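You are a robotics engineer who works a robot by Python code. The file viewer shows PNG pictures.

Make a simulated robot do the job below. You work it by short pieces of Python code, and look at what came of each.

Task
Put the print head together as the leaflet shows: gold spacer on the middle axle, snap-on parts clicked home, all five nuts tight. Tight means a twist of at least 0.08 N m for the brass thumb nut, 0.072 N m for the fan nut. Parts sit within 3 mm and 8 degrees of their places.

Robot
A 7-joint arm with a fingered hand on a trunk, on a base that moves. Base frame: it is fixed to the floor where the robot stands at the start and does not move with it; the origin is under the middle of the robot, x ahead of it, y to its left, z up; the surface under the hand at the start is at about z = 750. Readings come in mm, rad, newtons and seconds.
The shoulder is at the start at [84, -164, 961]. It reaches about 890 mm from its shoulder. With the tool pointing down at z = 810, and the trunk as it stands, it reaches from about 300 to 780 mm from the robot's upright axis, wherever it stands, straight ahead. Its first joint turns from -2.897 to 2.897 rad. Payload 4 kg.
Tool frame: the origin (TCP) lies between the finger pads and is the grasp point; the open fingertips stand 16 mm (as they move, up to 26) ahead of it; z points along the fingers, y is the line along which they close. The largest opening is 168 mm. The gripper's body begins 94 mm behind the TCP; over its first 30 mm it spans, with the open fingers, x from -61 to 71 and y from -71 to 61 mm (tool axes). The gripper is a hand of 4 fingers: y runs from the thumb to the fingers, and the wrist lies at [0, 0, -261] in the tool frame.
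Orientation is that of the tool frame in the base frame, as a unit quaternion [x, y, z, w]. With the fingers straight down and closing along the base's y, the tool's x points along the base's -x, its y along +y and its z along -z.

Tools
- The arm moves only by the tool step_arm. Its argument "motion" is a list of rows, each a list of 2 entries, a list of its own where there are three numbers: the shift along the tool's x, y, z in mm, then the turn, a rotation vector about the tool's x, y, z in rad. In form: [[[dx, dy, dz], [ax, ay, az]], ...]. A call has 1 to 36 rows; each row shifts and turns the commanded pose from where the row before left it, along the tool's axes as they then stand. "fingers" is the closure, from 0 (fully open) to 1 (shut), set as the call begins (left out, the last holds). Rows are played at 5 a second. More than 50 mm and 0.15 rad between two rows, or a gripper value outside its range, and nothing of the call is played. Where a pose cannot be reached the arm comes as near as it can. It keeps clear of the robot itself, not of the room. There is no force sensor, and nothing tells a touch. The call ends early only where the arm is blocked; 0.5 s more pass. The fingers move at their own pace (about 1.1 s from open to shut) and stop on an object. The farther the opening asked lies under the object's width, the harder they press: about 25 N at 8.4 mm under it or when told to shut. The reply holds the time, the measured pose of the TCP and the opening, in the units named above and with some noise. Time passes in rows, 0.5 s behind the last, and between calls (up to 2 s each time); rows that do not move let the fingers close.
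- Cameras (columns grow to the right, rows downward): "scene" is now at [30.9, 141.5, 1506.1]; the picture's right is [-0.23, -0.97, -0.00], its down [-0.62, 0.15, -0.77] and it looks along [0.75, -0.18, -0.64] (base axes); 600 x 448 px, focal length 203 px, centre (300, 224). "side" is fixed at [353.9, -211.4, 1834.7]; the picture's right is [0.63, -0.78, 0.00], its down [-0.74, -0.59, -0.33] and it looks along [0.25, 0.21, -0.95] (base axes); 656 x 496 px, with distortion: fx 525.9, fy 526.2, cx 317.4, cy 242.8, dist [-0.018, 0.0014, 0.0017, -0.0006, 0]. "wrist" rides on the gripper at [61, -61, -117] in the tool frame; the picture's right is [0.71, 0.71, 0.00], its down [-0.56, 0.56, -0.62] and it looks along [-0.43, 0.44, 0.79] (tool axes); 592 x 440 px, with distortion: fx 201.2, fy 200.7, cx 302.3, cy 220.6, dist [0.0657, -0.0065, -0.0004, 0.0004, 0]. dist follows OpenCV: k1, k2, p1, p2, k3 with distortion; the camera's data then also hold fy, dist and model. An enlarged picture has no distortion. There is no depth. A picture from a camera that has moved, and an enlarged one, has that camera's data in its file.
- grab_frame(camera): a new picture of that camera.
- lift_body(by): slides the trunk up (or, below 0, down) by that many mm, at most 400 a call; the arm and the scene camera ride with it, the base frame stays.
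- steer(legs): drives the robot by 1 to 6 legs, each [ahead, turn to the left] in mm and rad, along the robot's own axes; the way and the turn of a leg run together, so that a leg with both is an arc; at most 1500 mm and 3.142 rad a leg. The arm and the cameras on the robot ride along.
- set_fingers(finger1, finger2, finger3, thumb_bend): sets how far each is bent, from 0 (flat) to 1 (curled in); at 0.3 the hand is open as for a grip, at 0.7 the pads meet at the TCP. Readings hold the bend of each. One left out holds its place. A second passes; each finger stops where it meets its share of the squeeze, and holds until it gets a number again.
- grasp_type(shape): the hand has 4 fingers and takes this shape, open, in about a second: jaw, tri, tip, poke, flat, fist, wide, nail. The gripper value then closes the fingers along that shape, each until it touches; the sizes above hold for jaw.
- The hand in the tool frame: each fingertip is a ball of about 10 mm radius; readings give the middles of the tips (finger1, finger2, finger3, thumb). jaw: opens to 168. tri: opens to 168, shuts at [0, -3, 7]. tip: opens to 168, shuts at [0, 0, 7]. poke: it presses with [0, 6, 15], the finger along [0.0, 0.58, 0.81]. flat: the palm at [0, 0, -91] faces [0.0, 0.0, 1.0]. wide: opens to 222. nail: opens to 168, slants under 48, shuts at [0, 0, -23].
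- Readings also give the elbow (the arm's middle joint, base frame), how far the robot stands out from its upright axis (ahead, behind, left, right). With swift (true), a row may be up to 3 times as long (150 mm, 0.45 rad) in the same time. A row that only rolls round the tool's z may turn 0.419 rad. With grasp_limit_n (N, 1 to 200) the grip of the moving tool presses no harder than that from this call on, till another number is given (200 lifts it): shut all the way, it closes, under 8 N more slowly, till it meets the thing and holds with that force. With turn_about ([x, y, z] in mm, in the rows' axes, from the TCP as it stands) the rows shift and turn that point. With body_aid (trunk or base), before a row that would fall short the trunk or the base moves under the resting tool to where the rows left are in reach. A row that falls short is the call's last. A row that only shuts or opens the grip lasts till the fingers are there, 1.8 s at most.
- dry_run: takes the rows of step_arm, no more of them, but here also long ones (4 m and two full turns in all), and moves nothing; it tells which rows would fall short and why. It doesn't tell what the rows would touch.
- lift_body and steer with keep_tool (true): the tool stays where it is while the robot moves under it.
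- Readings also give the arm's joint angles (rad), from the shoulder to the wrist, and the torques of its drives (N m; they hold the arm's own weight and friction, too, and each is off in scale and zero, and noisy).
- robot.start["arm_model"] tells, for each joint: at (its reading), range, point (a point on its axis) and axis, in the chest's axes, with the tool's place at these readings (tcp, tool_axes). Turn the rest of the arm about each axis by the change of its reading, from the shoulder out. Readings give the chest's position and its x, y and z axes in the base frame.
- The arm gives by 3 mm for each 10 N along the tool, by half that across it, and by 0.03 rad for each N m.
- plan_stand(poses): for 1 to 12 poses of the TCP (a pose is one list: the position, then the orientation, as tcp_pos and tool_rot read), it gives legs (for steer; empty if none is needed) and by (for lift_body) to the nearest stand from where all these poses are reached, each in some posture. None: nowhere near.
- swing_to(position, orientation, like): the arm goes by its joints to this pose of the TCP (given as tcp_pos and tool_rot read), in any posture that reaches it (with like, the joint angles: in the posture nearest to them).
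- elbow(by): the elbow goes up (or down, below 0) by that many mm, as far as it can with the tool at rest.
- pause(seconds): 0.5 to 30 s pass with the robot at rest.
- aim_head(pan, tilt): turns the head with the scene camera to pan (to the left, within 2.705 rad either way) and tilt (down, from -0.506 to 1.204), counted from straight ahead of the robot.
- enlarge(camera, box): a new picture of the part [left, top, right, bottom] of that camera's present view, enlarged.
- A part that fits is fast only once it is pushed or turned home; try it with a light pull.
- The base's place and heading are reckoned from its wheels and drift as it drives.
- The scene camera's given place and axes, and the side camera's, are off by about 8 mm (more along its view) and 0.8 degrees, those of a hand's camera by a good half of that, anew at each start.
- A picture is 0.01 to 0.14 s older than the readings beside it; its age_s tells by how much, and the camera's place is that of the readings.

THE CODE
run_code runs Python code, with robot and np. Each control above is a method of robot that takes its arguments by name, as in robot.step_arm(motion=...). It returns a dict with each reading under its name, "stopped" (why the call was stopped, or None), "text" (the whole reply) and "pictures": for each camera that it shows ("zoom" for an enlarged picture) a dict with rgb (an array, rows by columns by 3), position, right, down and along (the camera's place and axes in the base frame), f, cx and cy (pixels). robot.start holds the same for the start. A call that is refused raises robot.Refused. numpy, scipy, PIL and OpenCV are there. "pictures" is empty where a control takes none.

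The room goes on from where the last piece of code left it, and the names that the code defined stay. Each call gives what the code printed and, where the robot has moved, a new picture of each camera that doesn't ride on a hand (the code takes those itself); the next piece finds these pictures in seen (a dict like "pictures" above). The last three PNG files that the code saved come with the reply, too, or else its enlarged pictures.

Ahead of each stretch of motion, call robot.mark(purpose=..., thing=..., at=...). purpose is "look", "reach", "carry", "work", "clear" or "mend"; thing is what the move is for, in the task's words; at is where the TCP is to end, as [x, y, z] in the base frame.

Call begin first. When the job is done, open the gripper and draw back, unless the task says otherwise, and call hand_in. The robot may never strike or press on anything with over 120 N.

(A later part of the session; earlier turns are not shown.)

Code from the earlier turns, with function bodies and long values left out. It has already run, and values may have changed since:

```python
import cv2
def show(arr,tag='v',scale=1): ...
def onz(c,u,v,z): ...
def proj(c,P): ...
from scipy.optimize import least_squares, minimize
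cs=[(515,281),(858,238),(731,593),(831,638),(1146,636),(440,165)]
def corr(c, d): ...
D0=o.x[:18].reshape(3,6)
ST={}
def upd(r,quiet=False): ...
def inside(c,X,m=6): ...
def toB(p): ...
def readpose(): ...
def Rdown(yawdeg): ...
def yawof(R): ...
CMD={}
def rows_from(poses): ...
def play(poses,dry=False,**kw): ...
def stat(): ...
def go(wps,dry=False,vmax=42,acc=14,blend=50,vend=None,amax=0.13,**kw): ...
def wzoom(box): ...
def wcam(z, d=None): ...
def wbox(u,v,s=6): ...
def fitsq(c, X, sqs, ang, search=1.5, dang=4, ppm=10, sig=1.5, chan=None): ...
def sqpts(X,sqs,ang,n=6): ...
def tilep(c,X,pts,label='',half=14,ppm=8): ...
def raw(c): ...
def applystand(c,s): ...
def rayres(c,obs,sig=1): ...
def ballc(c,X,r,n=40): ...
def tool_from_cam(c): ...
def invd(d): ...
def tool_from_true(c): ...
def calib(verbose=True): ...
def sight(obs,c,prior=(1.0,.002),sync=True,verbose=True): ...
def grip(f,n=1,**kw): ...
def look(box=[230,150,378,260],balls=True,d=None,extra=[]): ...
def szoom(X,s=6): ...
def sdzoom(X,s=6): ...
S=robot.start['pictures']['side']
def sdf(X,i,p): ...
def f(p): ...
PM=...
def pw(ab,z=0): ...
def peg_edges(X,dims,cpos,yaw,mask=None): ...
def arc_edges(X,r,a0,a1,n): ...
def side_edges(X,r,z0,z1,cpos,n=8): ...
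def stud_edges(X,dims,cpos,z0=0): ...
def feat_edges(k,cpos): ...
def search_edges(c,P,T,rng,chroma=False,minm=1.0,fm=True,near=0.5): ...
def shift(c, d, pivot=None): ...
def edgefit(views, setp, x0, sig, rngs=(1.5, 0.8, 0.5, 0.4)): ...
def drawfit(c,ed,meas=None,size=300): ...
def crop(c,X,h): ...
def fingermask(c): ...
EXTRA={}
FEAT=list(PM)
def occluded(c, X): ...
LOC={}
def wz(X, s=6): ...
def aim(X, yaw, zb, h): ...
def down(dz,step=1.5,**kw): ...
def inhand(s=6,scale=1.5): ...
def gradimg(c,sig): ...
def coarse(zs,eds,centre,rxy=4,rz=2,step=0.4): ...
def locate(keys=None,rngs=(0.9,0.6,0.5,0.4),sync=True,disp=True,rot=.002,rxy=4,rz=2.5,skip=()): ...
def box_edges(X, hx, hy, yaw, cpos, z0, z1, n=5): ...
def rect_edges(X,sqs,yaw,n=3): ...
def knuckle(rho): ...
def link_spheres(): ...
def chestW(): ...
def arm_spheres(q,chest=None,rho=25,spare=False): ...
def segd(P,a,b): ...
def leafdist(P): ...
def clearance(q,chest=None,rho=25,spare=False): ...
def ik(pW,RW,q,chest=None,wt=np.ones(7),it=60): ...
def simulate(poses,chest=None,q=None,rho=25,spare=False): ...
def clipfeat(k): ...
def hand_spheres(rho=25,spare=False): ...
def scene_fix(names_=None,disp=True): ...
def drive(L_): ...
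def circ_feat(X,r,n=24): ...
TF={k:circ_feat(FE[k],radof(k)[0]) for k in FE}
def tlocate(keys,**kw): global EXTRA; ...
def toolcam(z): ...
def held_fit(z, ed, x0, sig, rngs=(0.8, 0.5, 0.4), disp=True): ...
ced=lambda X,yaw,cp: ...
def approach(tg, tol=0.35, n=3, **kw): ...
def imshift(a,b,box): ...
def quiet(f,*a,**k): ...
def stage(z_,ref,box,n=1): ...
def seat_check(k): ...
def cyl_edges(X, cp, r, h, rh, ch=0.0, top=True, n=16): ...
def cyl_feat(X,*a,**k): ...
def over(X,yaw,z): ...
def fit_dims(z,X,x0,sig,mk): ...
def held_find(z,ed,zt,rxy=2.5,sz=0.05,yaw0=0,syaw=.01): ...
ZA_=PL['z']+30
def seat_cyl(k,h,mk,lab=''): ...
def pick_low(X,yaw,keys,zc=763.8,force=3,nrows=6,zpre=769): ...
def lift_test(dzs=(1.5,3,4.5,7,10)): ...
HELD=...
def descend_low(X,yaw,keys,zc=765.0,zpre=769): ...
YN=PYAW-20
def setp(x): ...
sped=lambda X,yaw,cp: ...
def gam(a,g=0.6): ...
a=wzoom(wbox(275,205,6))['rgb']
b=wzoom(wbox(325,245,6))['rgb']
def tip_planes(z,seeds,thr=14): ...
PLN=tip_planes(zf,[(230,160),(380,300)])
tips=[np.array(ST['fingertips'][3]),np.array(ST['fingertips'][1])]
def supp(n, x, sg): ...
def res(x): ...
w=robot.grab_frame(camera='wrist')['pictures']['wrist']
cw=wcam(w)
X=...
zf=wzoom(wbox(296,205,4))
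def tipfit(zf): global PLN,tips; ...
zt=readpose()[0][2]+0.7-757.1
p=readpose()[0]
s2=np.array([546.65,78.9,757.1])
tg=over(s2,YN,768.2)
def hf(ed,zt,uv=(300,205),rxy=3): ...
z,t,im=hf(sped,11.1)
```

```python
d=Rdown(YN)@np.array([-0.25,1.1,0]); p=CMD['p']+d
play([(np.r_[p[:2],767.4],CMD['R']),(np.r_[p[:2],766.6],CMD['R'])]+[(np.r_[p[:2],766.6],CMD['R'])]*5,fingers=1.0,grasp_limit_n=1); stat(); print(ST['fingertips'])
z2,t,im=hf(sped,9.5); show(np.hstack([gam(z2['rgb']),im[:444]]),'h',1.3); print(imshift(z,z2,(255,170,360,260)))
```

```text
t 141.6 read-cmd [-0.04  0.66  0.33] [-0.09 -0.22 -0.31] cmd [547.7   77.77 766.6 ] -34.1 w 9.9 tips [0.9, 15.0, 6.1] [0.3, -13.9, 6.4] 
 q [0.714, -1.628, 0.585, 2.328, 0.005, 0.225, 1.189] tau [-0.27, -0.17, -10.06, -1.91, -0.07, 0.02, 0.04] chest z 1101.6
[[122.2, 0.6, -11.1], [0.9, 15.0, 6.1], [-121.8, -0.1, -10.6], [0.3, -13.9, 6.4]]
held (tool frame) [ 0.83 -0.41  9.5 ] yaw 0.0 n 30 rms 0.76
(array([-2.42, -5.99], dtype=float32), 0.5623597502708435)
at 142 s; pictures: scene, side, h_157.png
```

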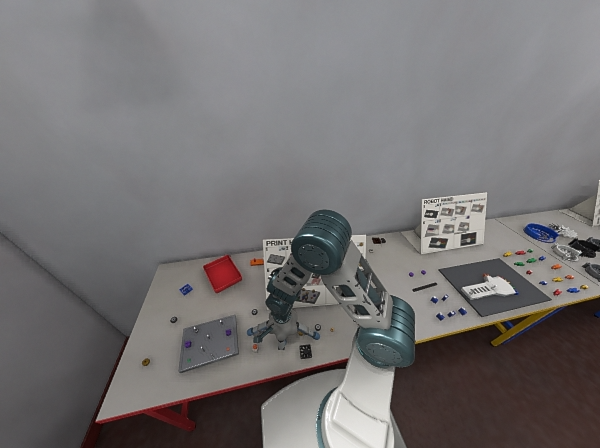

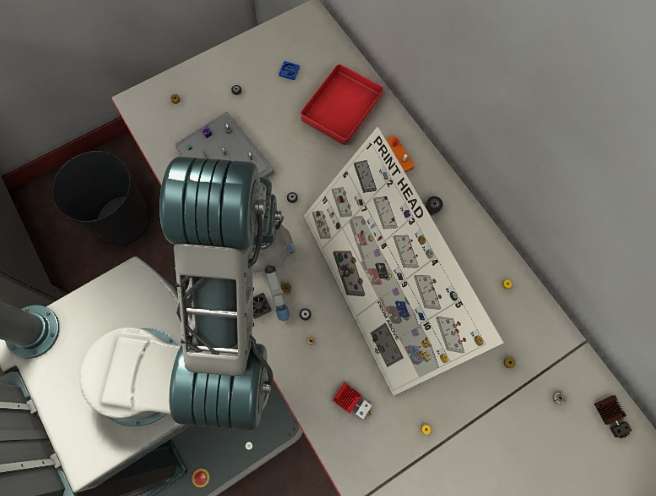

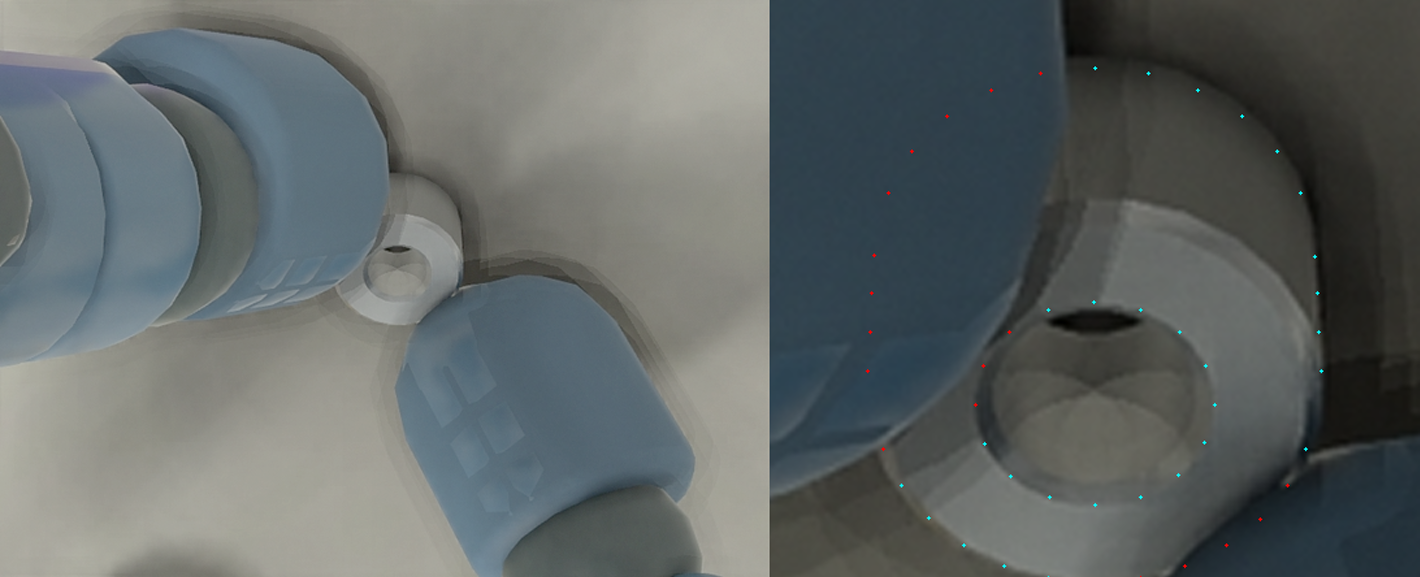

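```python
play([(np.r_[CMD['p'][:2],z_],CMD['R']) for z_ in (765.2,763.8)]); stat(); print(ST['fingertips'],readpose()[0])
z3,t,im=hf(sped,9.0); show(np.hstack([gam(z3['rgb']),im[:444]]),'h',1.3); print(imshift(z2,z3,(290,180,340,235)))
```

```text
t 142.1 read-cmd [-0.04  0.66  2.83] [ 0.06 -0.27 -0.31] cmd [547.7   77.77 763.8 ] -34.1 w 10.7 tips [0.9, 15.0, 6.1] [-0.5, -14.8, 5.8] 
 q [0.714, -1.628, 0.586, 2.328, 0.005, 0.223, 1.189] tau [-0.74, -0.05, -8.34, -1.79, -0.1, -0.17, 0.03] chest z 1101.7
[[122.2, 0.6, -11.1], [0.9, 15.0, 6.1], [-121.8, -0.1, -10.6], [-0.5, -14.8, 5.8]] [547.66  78.43 766.63]
held (tool frame) [ 0.94 -0.6   9.  ] yaw 0.0 n 29 rms 0.78
(array([-0.07,  1.02], dtype=float32), 0.9912862181663513)
at 142 s; pictures: scene, side, h_158.png
```

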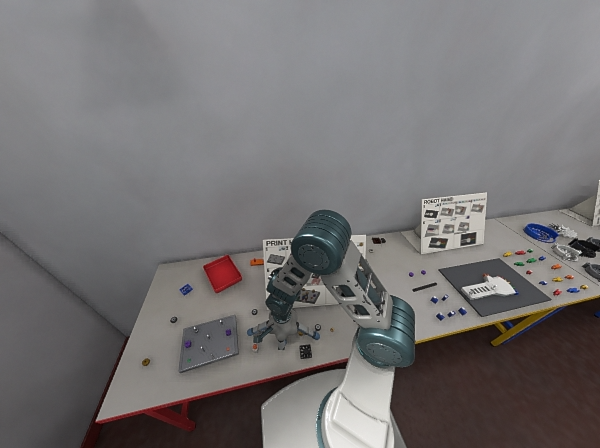

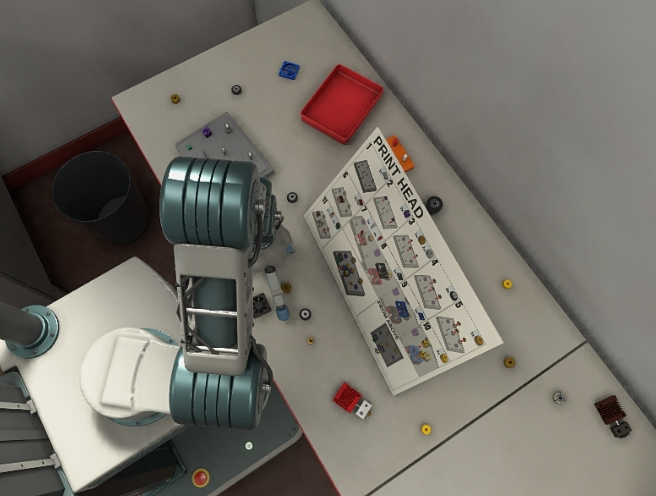

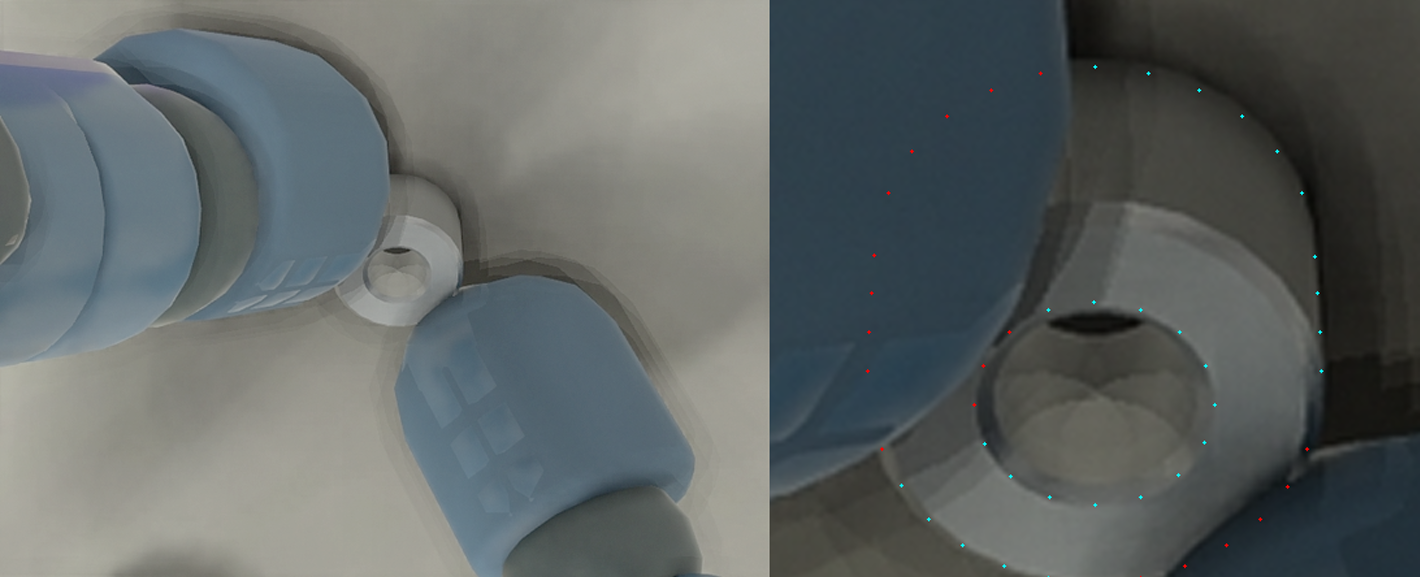

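```python
robot.mark(purpose='carry',thing='second grey spacer',at=list(toB(pw(PM['axR'],30)+[0,0,10])))
play([(np.r_[CMD['p'][:2],z_],CMD['R']) for z_ in (766.5,769,772.5)]); stat(); print(ST['fingertips'],readpose()[0])
z4=wzoom(wbox(300,205,6)); BS=(296,185,335,232); print(imshift(z3,z4,BS))
z5=wzoom(wbox(300,205,6)); print(imshift(z3,z5,BS), z4.get('age_s'))
show(np.hstack([gam(z3['rgb']),gam(z4['rgb']),gam(z5['rgb'])]),'h')
```

```text
t 143.2 read-cmd [-0.44  1.25 -0.57] [-0.09 -0.22 -0.31] cmd [547.7   77.77 772.5 ] -34.1 w 8.6 tips [-0.2, 12.8, 6.4] [-0.1, -12.5, 5.7] 
 q [0.714, -1.628, 0.564, 2.335, 0.005, 0.241, 1.189] tau [-0.5, 0.08, -9.8, -2.3, -0.02, 0.02, 0.03] chest z 1101.6
[[122.2, 0.6, -11.1], [-0.2, 12.8, 6.4], [-121.8, -0.1, -10.6], [-0.1, -12.5, 5.7]] [547.26  79.02 771.93]
(array([-7.28,  1.52], dtype=float32), 0.4577194154262543)
(array([-7.31,  1.55], dtype=float32), 0.45605888962745667) 0.041
at 143 s; pictures: scene, side, h_159.png
```

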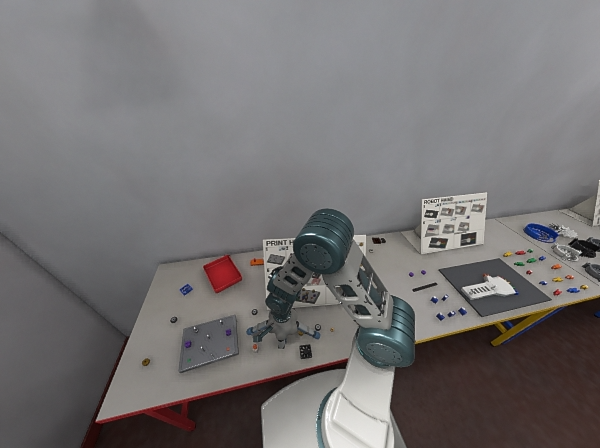

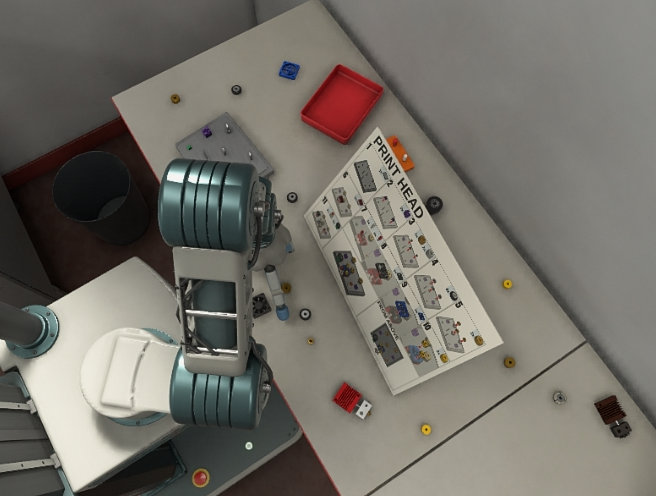

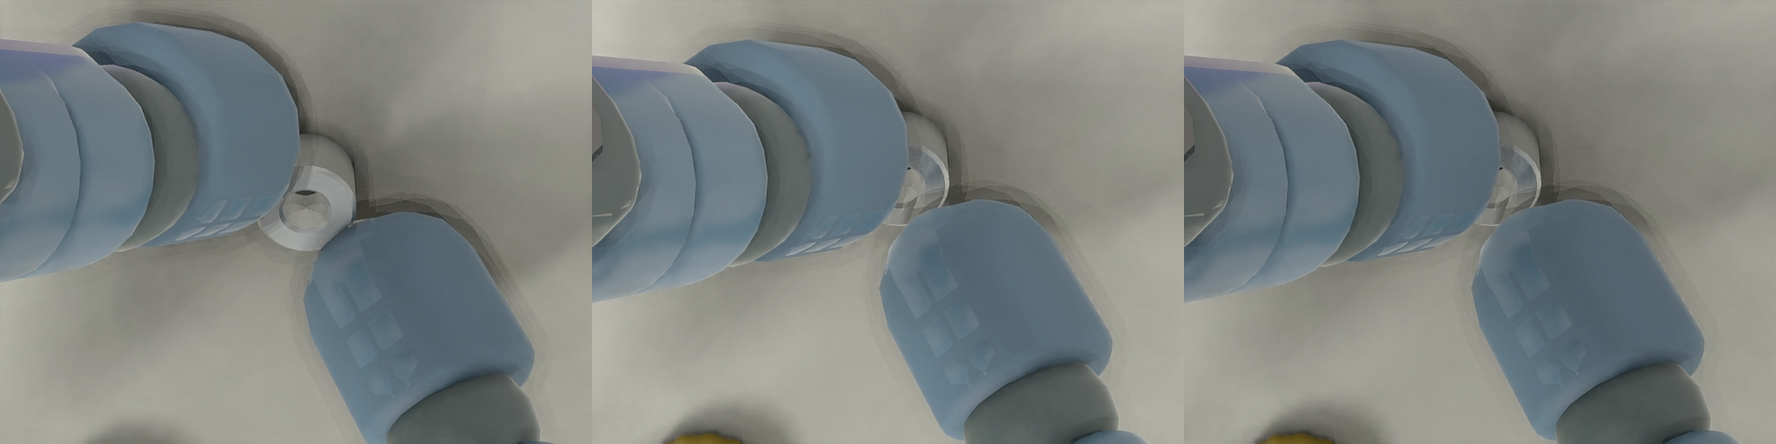

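```python
robot.mark(purpose='mend',thing='second grey spacer',at=list(toB(np.r_[s2[:2],767])))
play([(np.r_[CMD['p'][:2],z_],CMD['R']) for z_ in (772.5,771.5,769.6,768.3)],fingers=0.89,grasp_limit_n=25); stat(); print(ST['fingertips'],readpose()[0])
z6,t,im=hf(sped,10.5); w6=wzoom(wbox(296,215,3)); show(np.hstack([gam(z6['rgb']),gam(z3['rgb']),gam(w6['rgb'])]),'h')
```

```text
t 144.7 read-cmd [ 0.06  2.36 -0.87] [-0.09 -0.22 -0.31] cmd [547.7   77.77 768.3 ] -34.1 w 19.2 tips [0.1, 19.2, 7.1] [-0.4, -19.0, 5.8] 
 q [0.71, -1.628, 0.579, 2.334, 0.005, 0.227, 1.194] tau [-0.6, -0.46, -9.94, -1.82, 0.06, -0.07, 0.07] chest z 1101.6
[[123.6, 0.0, -12.1], [0.1, 19.2, 7.1], [-124.3, 0.3, -12.4], [-0.4, -19.0, 5.8]] [547.76  80.13 767.43]
held (tool frame) [ 1.26  0.25 10.5 ] yaw 0.0 n 45 rms 0.73
at 145 s; pictures: scene, side, h_160.png
```

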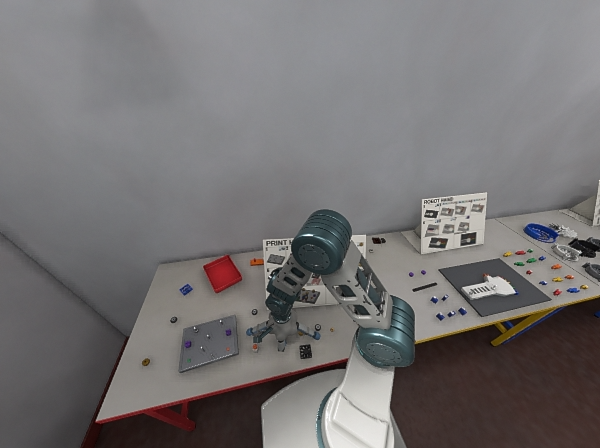

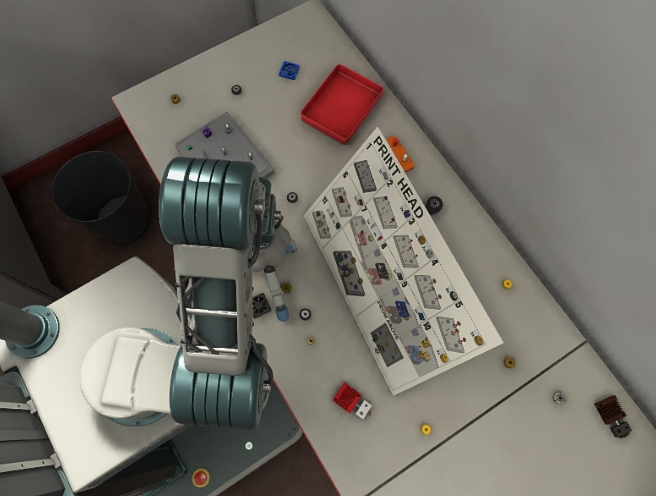

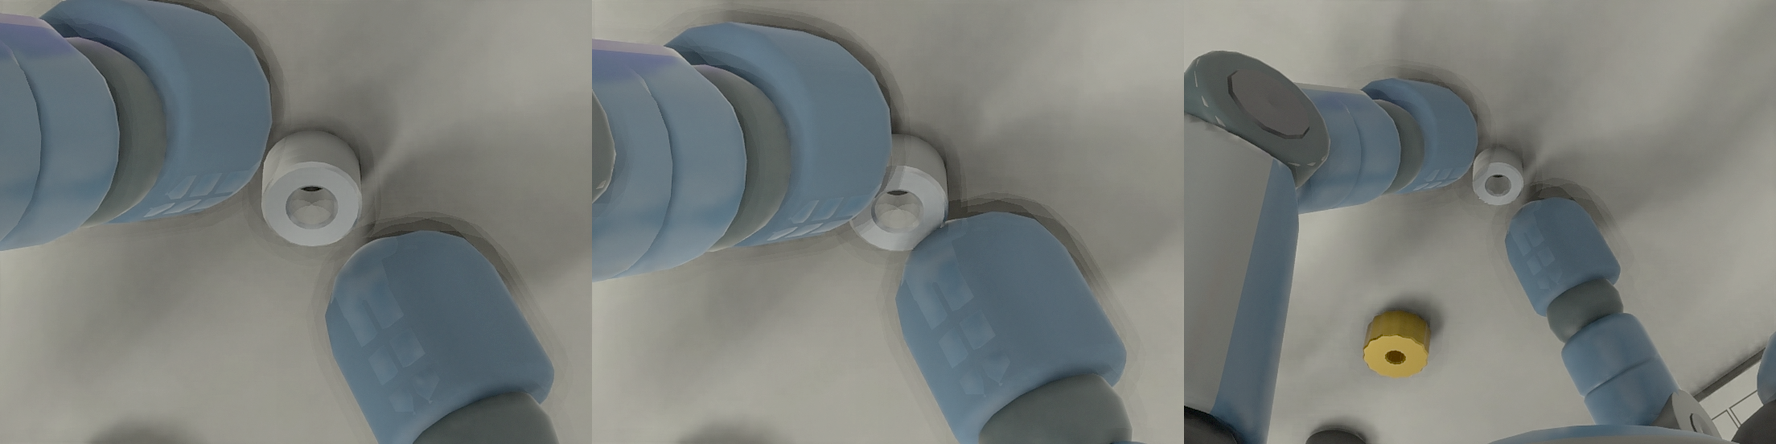

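```python
p=CMD['p']+Rdown(YN)@np.array([1.2,0.4,0]); p[2]=768.0
play([(p,CMD['R'])]*2); 
play([(p,CMD['R'])]*5,fingers=1.0,grasp_limit_n=4); stat(); print(ST['fingertips'],readpose()[0])
z7,t,im=hf(sped,10.3); show(np.hstack([gam(z7['rgb']),gam(z3['rgb']),im[:444]]),'h')
```

```text
t 147.4 read-cmd [-1.14 -0.42  1.53] [-0.09 -0.22 -0.31] cmd [548.7   78.54 768.  ] -34.1 w 7.0 tips [-0.7, 12.8, 6.3] [-0.4, -12.0, 5.7] 
 q [0.709, -1.627, 0.579, 2.328, 0.005, 0.23, 1.19] tau [-0.31, 0.0, -9.84, -2.03, 0.07, -0.04, 0.03] chest z 1101.6
[[108.4, 0.2, -2.6], [-0.7, 12.8, 6.3], [-109.3, 0.4, -2.1], [-0.4, -12.0, 5.7]] [547.56  78.12 769.53]
held (tool frame) [ 0.33 -1.48 10.3 ] yaw 0.0 n 14 rms 1.03
at 147 s; pictures: scene, side, h_161.png
```

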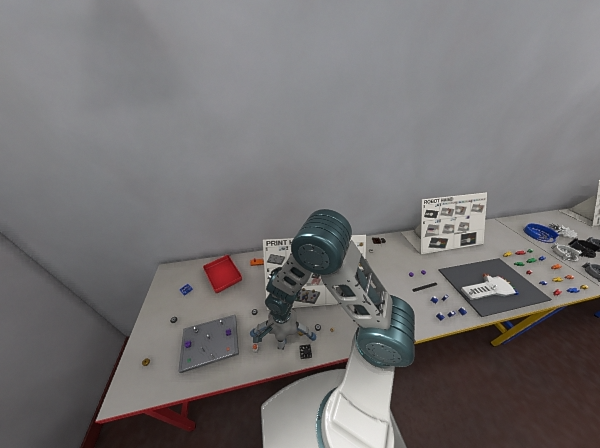

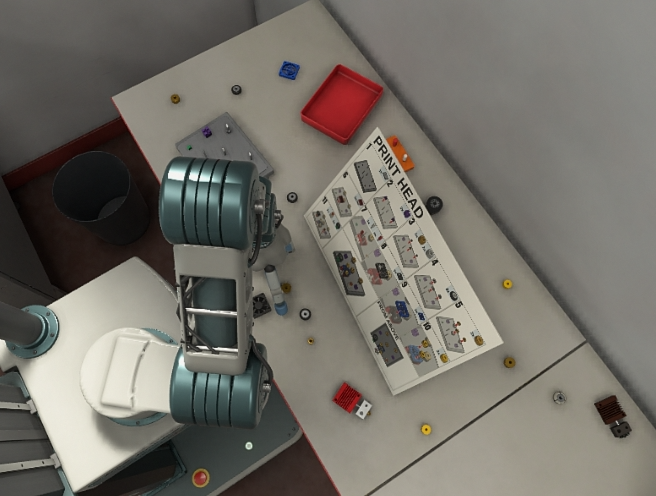

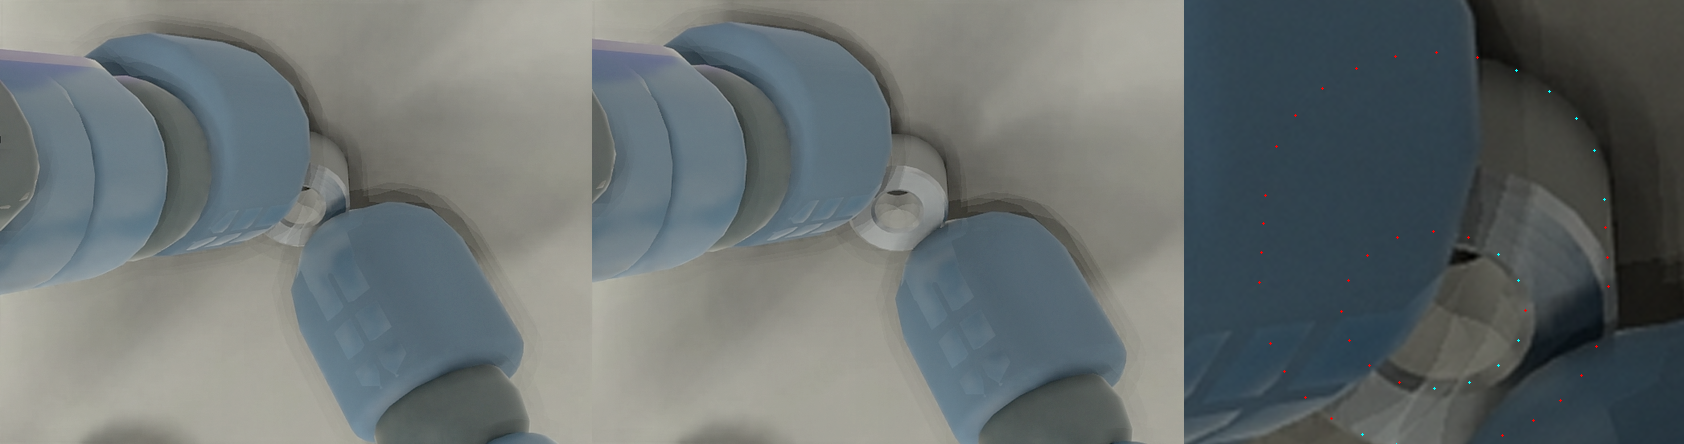

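```python
p=CMD['p'].copy(); p[2]=766.5
play([(CMD['p'],CMD['R']),(p,CMD['R']),(p,CMD['R'])],fingers=0.91,grasp_limit_n=25); stat(); print(ST['fingertips'],readpose()[0])
z8,t,im=hf(sped,10.3)
play([(p,CMD['R'])]*5,fingers=1.0,grasp_limit_n=2.5); stat(); print(ST['fingertips'],readpose()[0])
z9,t,im=hf(sped,10.3); show(np.hstack([gam(z8['rgb']),gam(z9['rgb']),gam(z3['rgb'])]),'h')
```

```text
t 148.7 read-cmd [-0.24 -0.11 -0.27] [-0.09 -0.22 -0.31] cmd [548.7   78.54 766.5 ] -34.1 w 14.7 tips [-0.2, 16.0, 7.8] [0.2, -16.9, 6.4] 
 q [0.709, -1.625, 0.586, 2.328, 0.005, 0.225, 1.192] tau [-0.46, -0.08, -9.54, -2.03, -0.02, -0.1, 0.03] chest z 1101.6
[[122.2, 0.7, -10.5], [-0.2, 16.0, 7.8], [-122.0, 0.5, -11.0], [0.2, -16.9, 6.4]] [548.46  78.43 766.23]
held (tool frame) [-0.56 -0.34 10.3 ] yaw 0.0 n 39 rms 0.82
t 150.0 read-cmd [-0.14 -0.11 -0.17] [-0.09 -0.22 -0.31] cmd [548.7   78.54 766.5 ] -34.1 w 7.9 tips [0.6, 13.6, 6.3] [0.0, -12.9, 7.0] 
 q [0.709, -1.625, 0.586, 2.327, 0.005, 0.227, 1.19] tau [-0.22, -0.06, -9.53, -2.04, 0.05, -0.08, 0.03] chest z 1101.6
[[118.6, -0.1, -7.9], [0.6, 13.6, 6.3], [-119.3, 0.1, -7.8], [0.0, -12.9, 7.0]] [548.56  78.43 766.33]
held (tool frame) [-0.55 -0.35 10.3 ] yaw 0.0 n 24 rms 0.68
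at 150 s; pictures: scene, side, h_162.png
```

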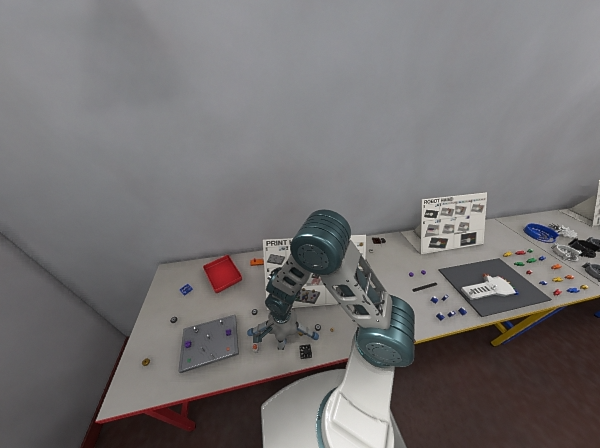

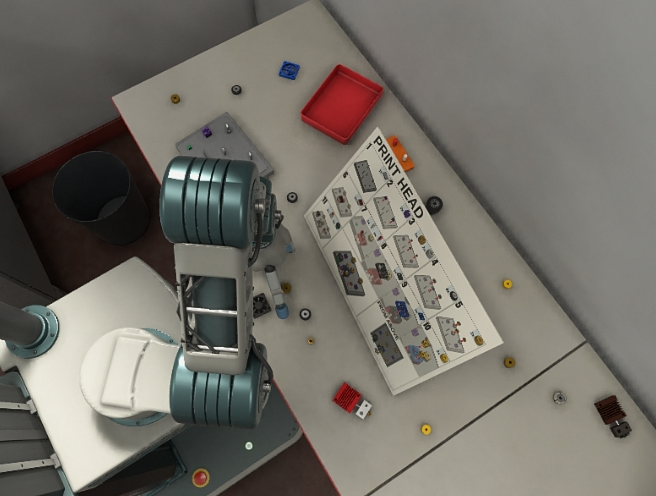

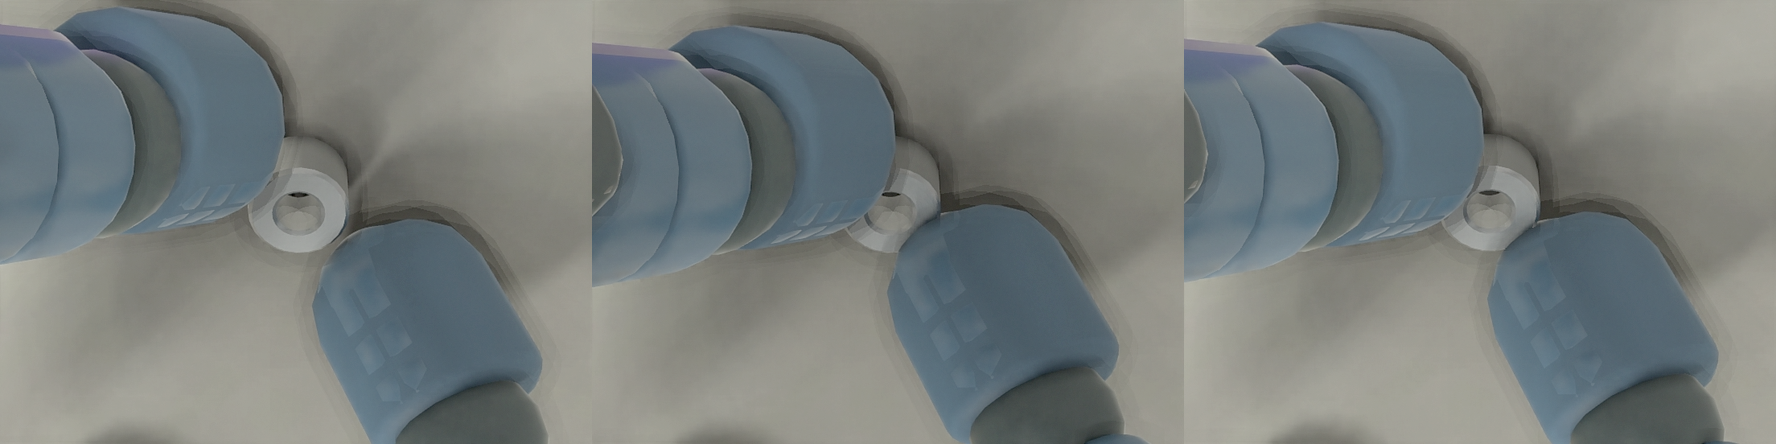

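```python
robot.mark(purpose='carry',thing='second grey spacer',at=list(toB(pw(PM['axR'],30)+[0,0,10])))
play([(np.r_[CMD['p'][:2],z_],CMD['R']) for z_ in (767.4,768.2,769.2,770.5,772)]); stat(); print(ST['fingertips'],readpose()[0])
z10,t,im=hf(sped,10.3); print(imshift(z9,z10,(296,180,330,225))); show(np.hstack([gam(z9['rgb']),gam(z10['rgb']),im[:444]]),'h')
```

```text
t 151.3 read-cmd [ 1.26 -0.51 -1.07] [ 0.06 -0.27 -0.31] cmd [548.7   78.54 772.  ] -34.1 w 7.8 tips [0.6, 13.6, 6.3] [0.0, -12.9, 7.0] 
 q [0.709, -1.621, 0.567, 2.33, 0.005, 0.243, 1.187] tau [-0.6, 0.01, -10.25, -2.02, -0.01, 0.07, 0.02] chest z 1101.6
[[118.6, -0.1, -7.9], [0.6, 13.6, 6.3], [-119.3, 0.1, -7.8], [0.0, -12.9, 7.0]] [549.96  78.03 770.93]
held (tool frame) [-0.21 -0.57 10.3 ] yaw 0.0 n 22 rms 0.97
(array([ 1.14, -1.88], dtype=float32), 0.9133157730102539)
at 151 s; pictures: scene, side, h_163.png
```

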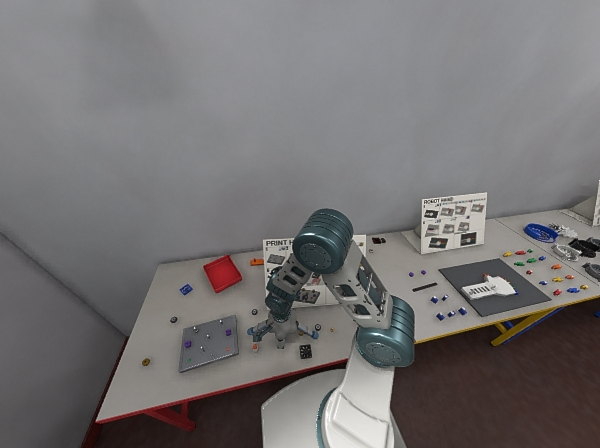

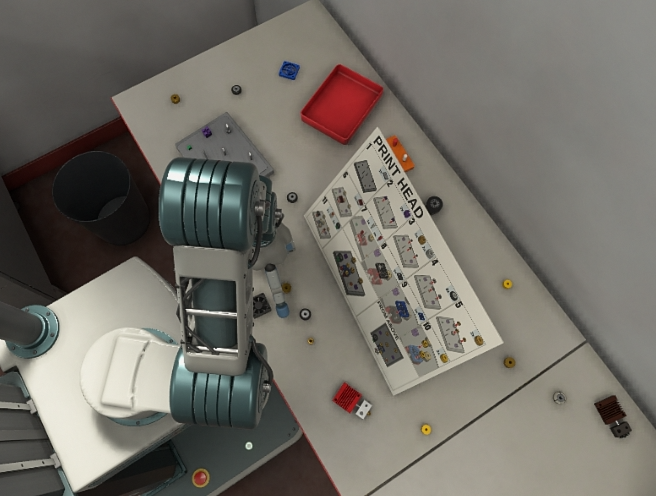

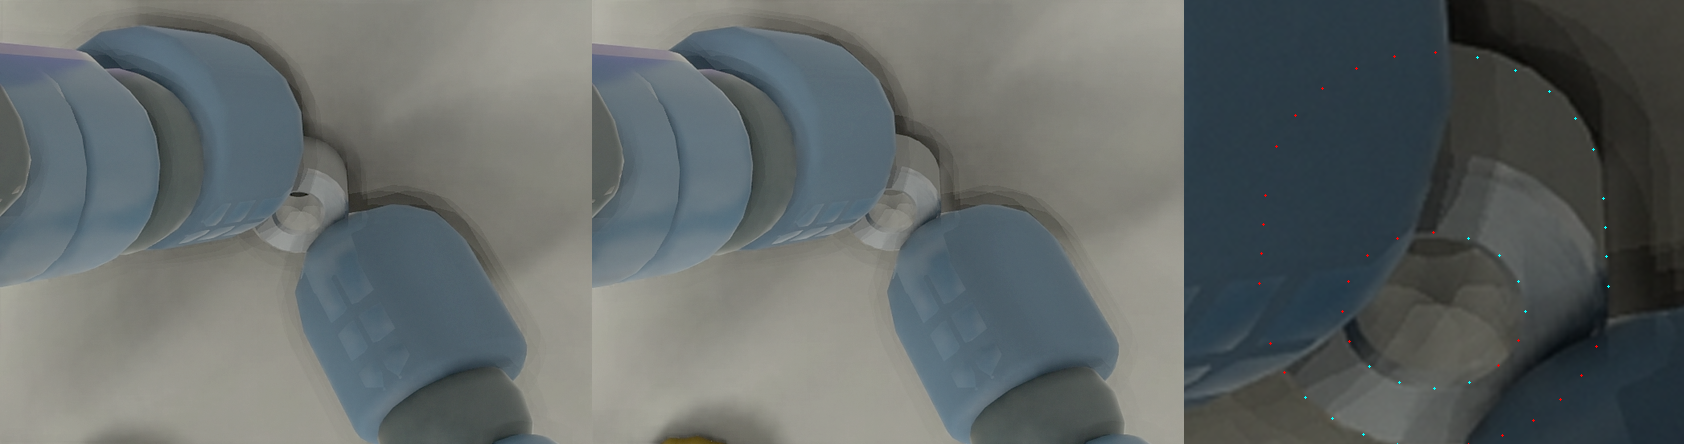

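```python
upd(robot.pause(seconds=1.0)); stat(); print(ST['fingertips'])
z11=wzoom(wbox(300,205,6)); print(imshift(z10,z11,(300,178,330,225)), 'thumb',imshift(z10,z11,(170,20,290,120)),'f2',imshift(z10,z11,(340,195,450,300)))
print('9->10 thumb',imshift(z9,z10,(170,20,290,120)),'f2',imshift(z9,z10,(340,195,450,300)))
show(np.hstack([gam(z10['rgb']),gam(z11['rgb'])])[100:300].reshape(200,-1,3),'h',1.6)
```

```text
t 152.3 read-cmd [ 1.26 -0.51 -1.07] [-0.09 -0.22 -0.31] cmd [548.7   78.54 772.  ] -34.1 w 7.8 tips [0.6, 13.6, 6.3] [0.0, -12.9, 7.0] 
 q [0.707, -1.621, 0.567, 2.33, 0.005, 0.243, 1.187] tau [-0.14, -0.13, -10.02, -2.12, -0.02, -0.01, 0.04] chest z 1101.6
[[118.6, -0.1, -7.9], [0.6, 13.6, 6.3], [-119.3, 0.1, -7.8], [0.0, -12.9, 7.0]]
(array([0.01, 0.01], dtype=float32), 0.9965671896934509) thumb (array([-0.01, -0.  ], dtype=float32), 0.9957453012466431) f2 (array([-0.02, -0.01], dtype=float32), 0.9893080592155457)
9->10 thumb (array([1.39, 0.68], dtype=float32), 0.9661157131195068) f2 (array([ 0.04, -0.14], dtype=float32), 0.9152582287788391)
at 152 s; pictures: scene, side, h_164.png
```

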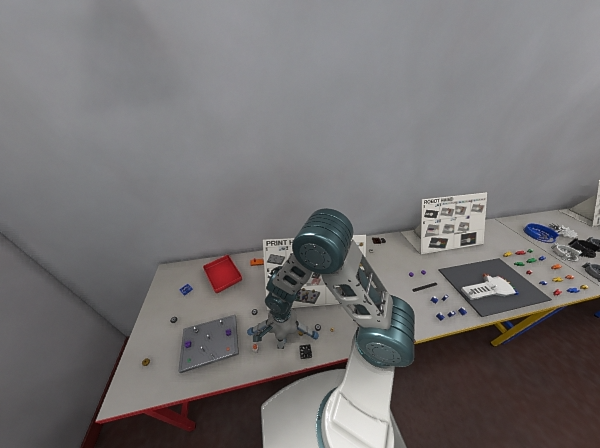

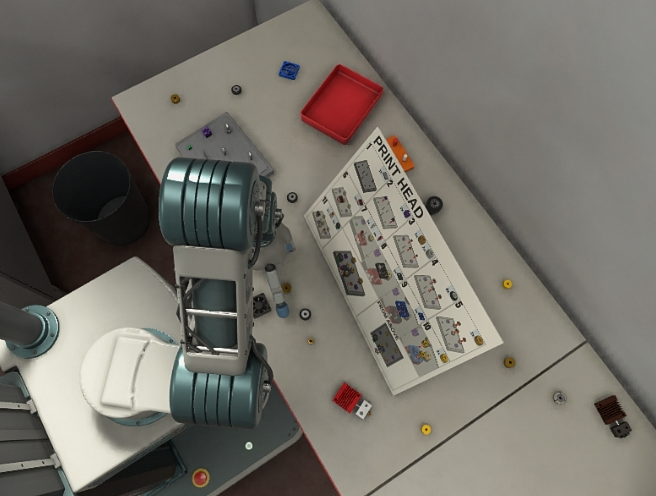

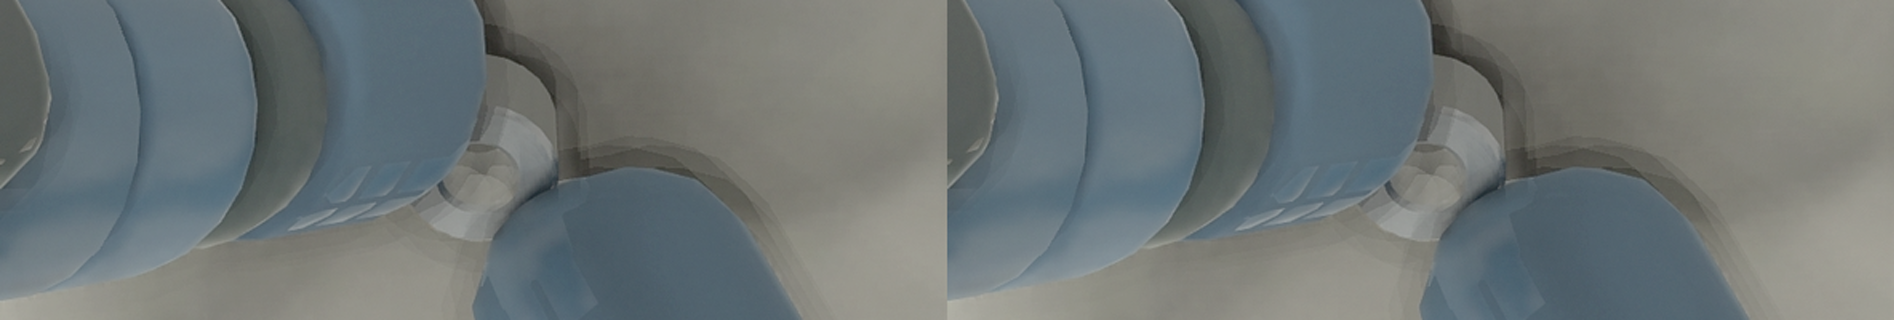

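```python
HELD.update(t=np.array([-0.45,-0.25,10.7]),yaw=0); HS=8.4
XR=pw(PM['axR'],30); tg=aim(XR,YN,ZA_+6,HS); print(tg,ZA_)
CMD['p'][:2]=0.5*CMD['p'][:2]+0.5*readpose()[0][:2]
p0=CMD['p'].copy(); mid=np.r_[p0[:2]*0.6+tg[0][:2]*0.4,838]
robot.mark(purpose='carry',thing='second grey spacer',at=list(toB(aim(XR,YN,ZA_-8,HS)[0])))
go([(np.r_[p0[:2],800],YN),(mid,YN),(tg[0]+[0,0,4],YN),tg],vmax=26,acc=4,blend=30,vend=2)
z12=wzoom(wbox(300,205,6)); print(imshift(z11,z12,(300,178,330,225)), ST['fingertips'])
LOC['bias']=np.zeros(3)
p,R=locate(sync=False); print('off',p-tg[0]); show(gam(z12['rgb']),'h',1.5)
```

```text
(array([702.79, 260.77, 828.91]), np.float64(-34.07944973688354)) 803.805443429435
t 156.4 read-cmd [0.82 0.2  1.03] [-0.09 -0.22 -0.31] cmd [702.79 260.77 828.91] -34.1 w 0.0 tips [0.1, 8.6, 6.8] [1.0, -7.9, 6.9] 
 q [0.234, -1.271, 0.745, 1.62, 0.007, 0.775, 1.307] tau [0.18, -0.51, -14.34, -4.46, 0.03, -0.07, 0.02] chest z 1102.1
(array([-0.88, -7.87], dtype=float32), 0.3665410876274109) [[113.6, 0.0, -5.5], [0.1, 8.6, 6.8], [-113.9, 0.1, -4.3], [1.0, -7.9, 6.9]]
sight [701.39 261.42 829.34] yaw -34.49 tilt [ 0.32 -0.11] | -cmd [-1.4   0.64  0.44] -0.42 | -read [-2.22  0.45 -0.59] 
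   fix [-0.77  0.23  2.07  0.03 -0.13 -0.03] sd [0.2  0.17 0.12] {'axM': 35, 'axL': 23, 'axR': 17, 'stA': 36, 'stB': 36, 'pegO': 27, 'clipR': 5} rms 0.57
off [-1.4   0.64  0.44]
at 156 s; pictures: scene, side, loc_165.png, h_166.png
```

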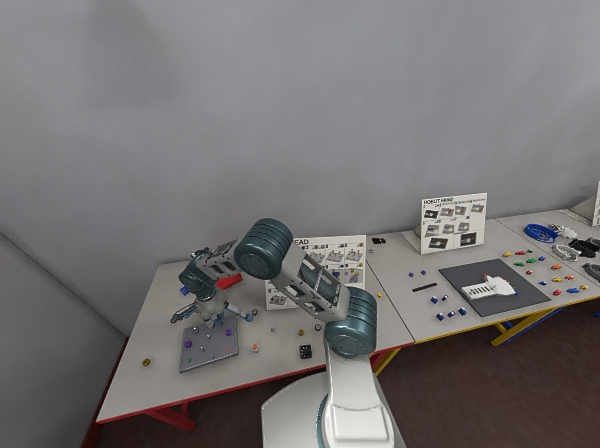

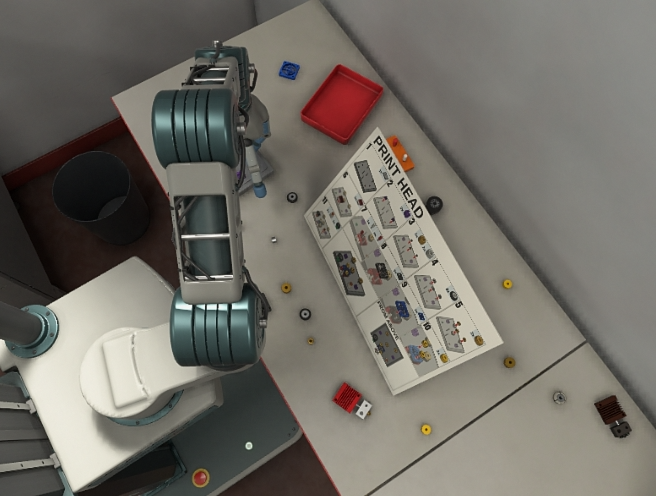

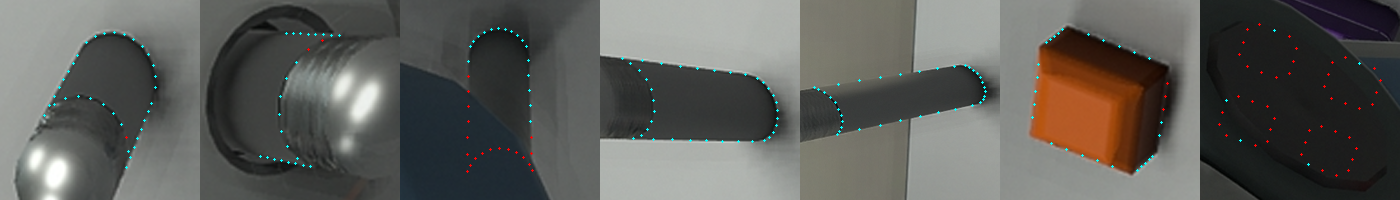

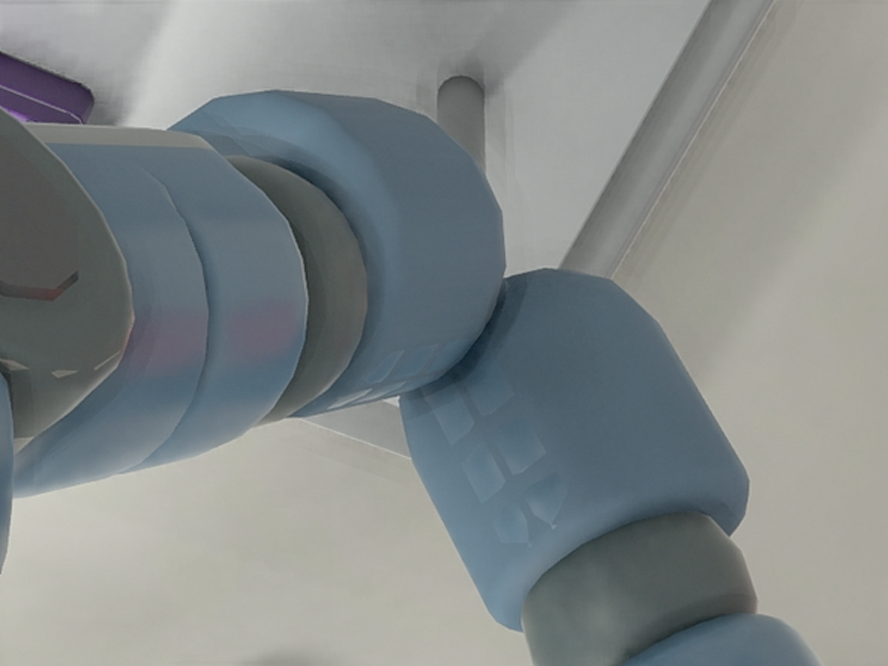

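```python
cs=corr(S,D0[0]); X=onz(cs,(274.5,240),755) if True else None; print(X)
a=sdzoom(X); b=szoom(X); show(np.hstack([cv2.resize(a['rgb'],(656,490)),cv2.resize(b['rgb'],(656,490))]),'f',1.4)
print(inside(LOC['cam'],X))
if inside(LOC['cam'],X): show(gam(wz(X)['rgb']),'w',1.5)
```

```text
Traceback (most recent call last):
  File "code115", line 1, in <module>
    cs=corr(S,D0[0]); X=onz(cs,(274.5,240),755) if True else None; print(X)
                        ~~~^^^^^^^^^^^^^^^^^^^^
TypeError: onz() missing 1 required positional argument: 'z'
at 156 s; pictures: none, as the robot has not moved
```

```python
cs=corr(S,D0[0]); X=onz(cs,274.5,240,755); print(X)
a=sdzoom(X); b=szoom(X); show(np.hstack([cv2.resize(a['rgb'],(656,490)),cv2.resize(b['rgb'],(656,490))]),'f',1.4)
print(inside(LOC['cam'],X))
if inside(LOC['cam'],X): show(gam(wz(X)['rgb']),'w',1.5)
```

```text
[592.42 101.   755.  ]
True
at 156 s; pictures: f_167.png, w_168.png
```

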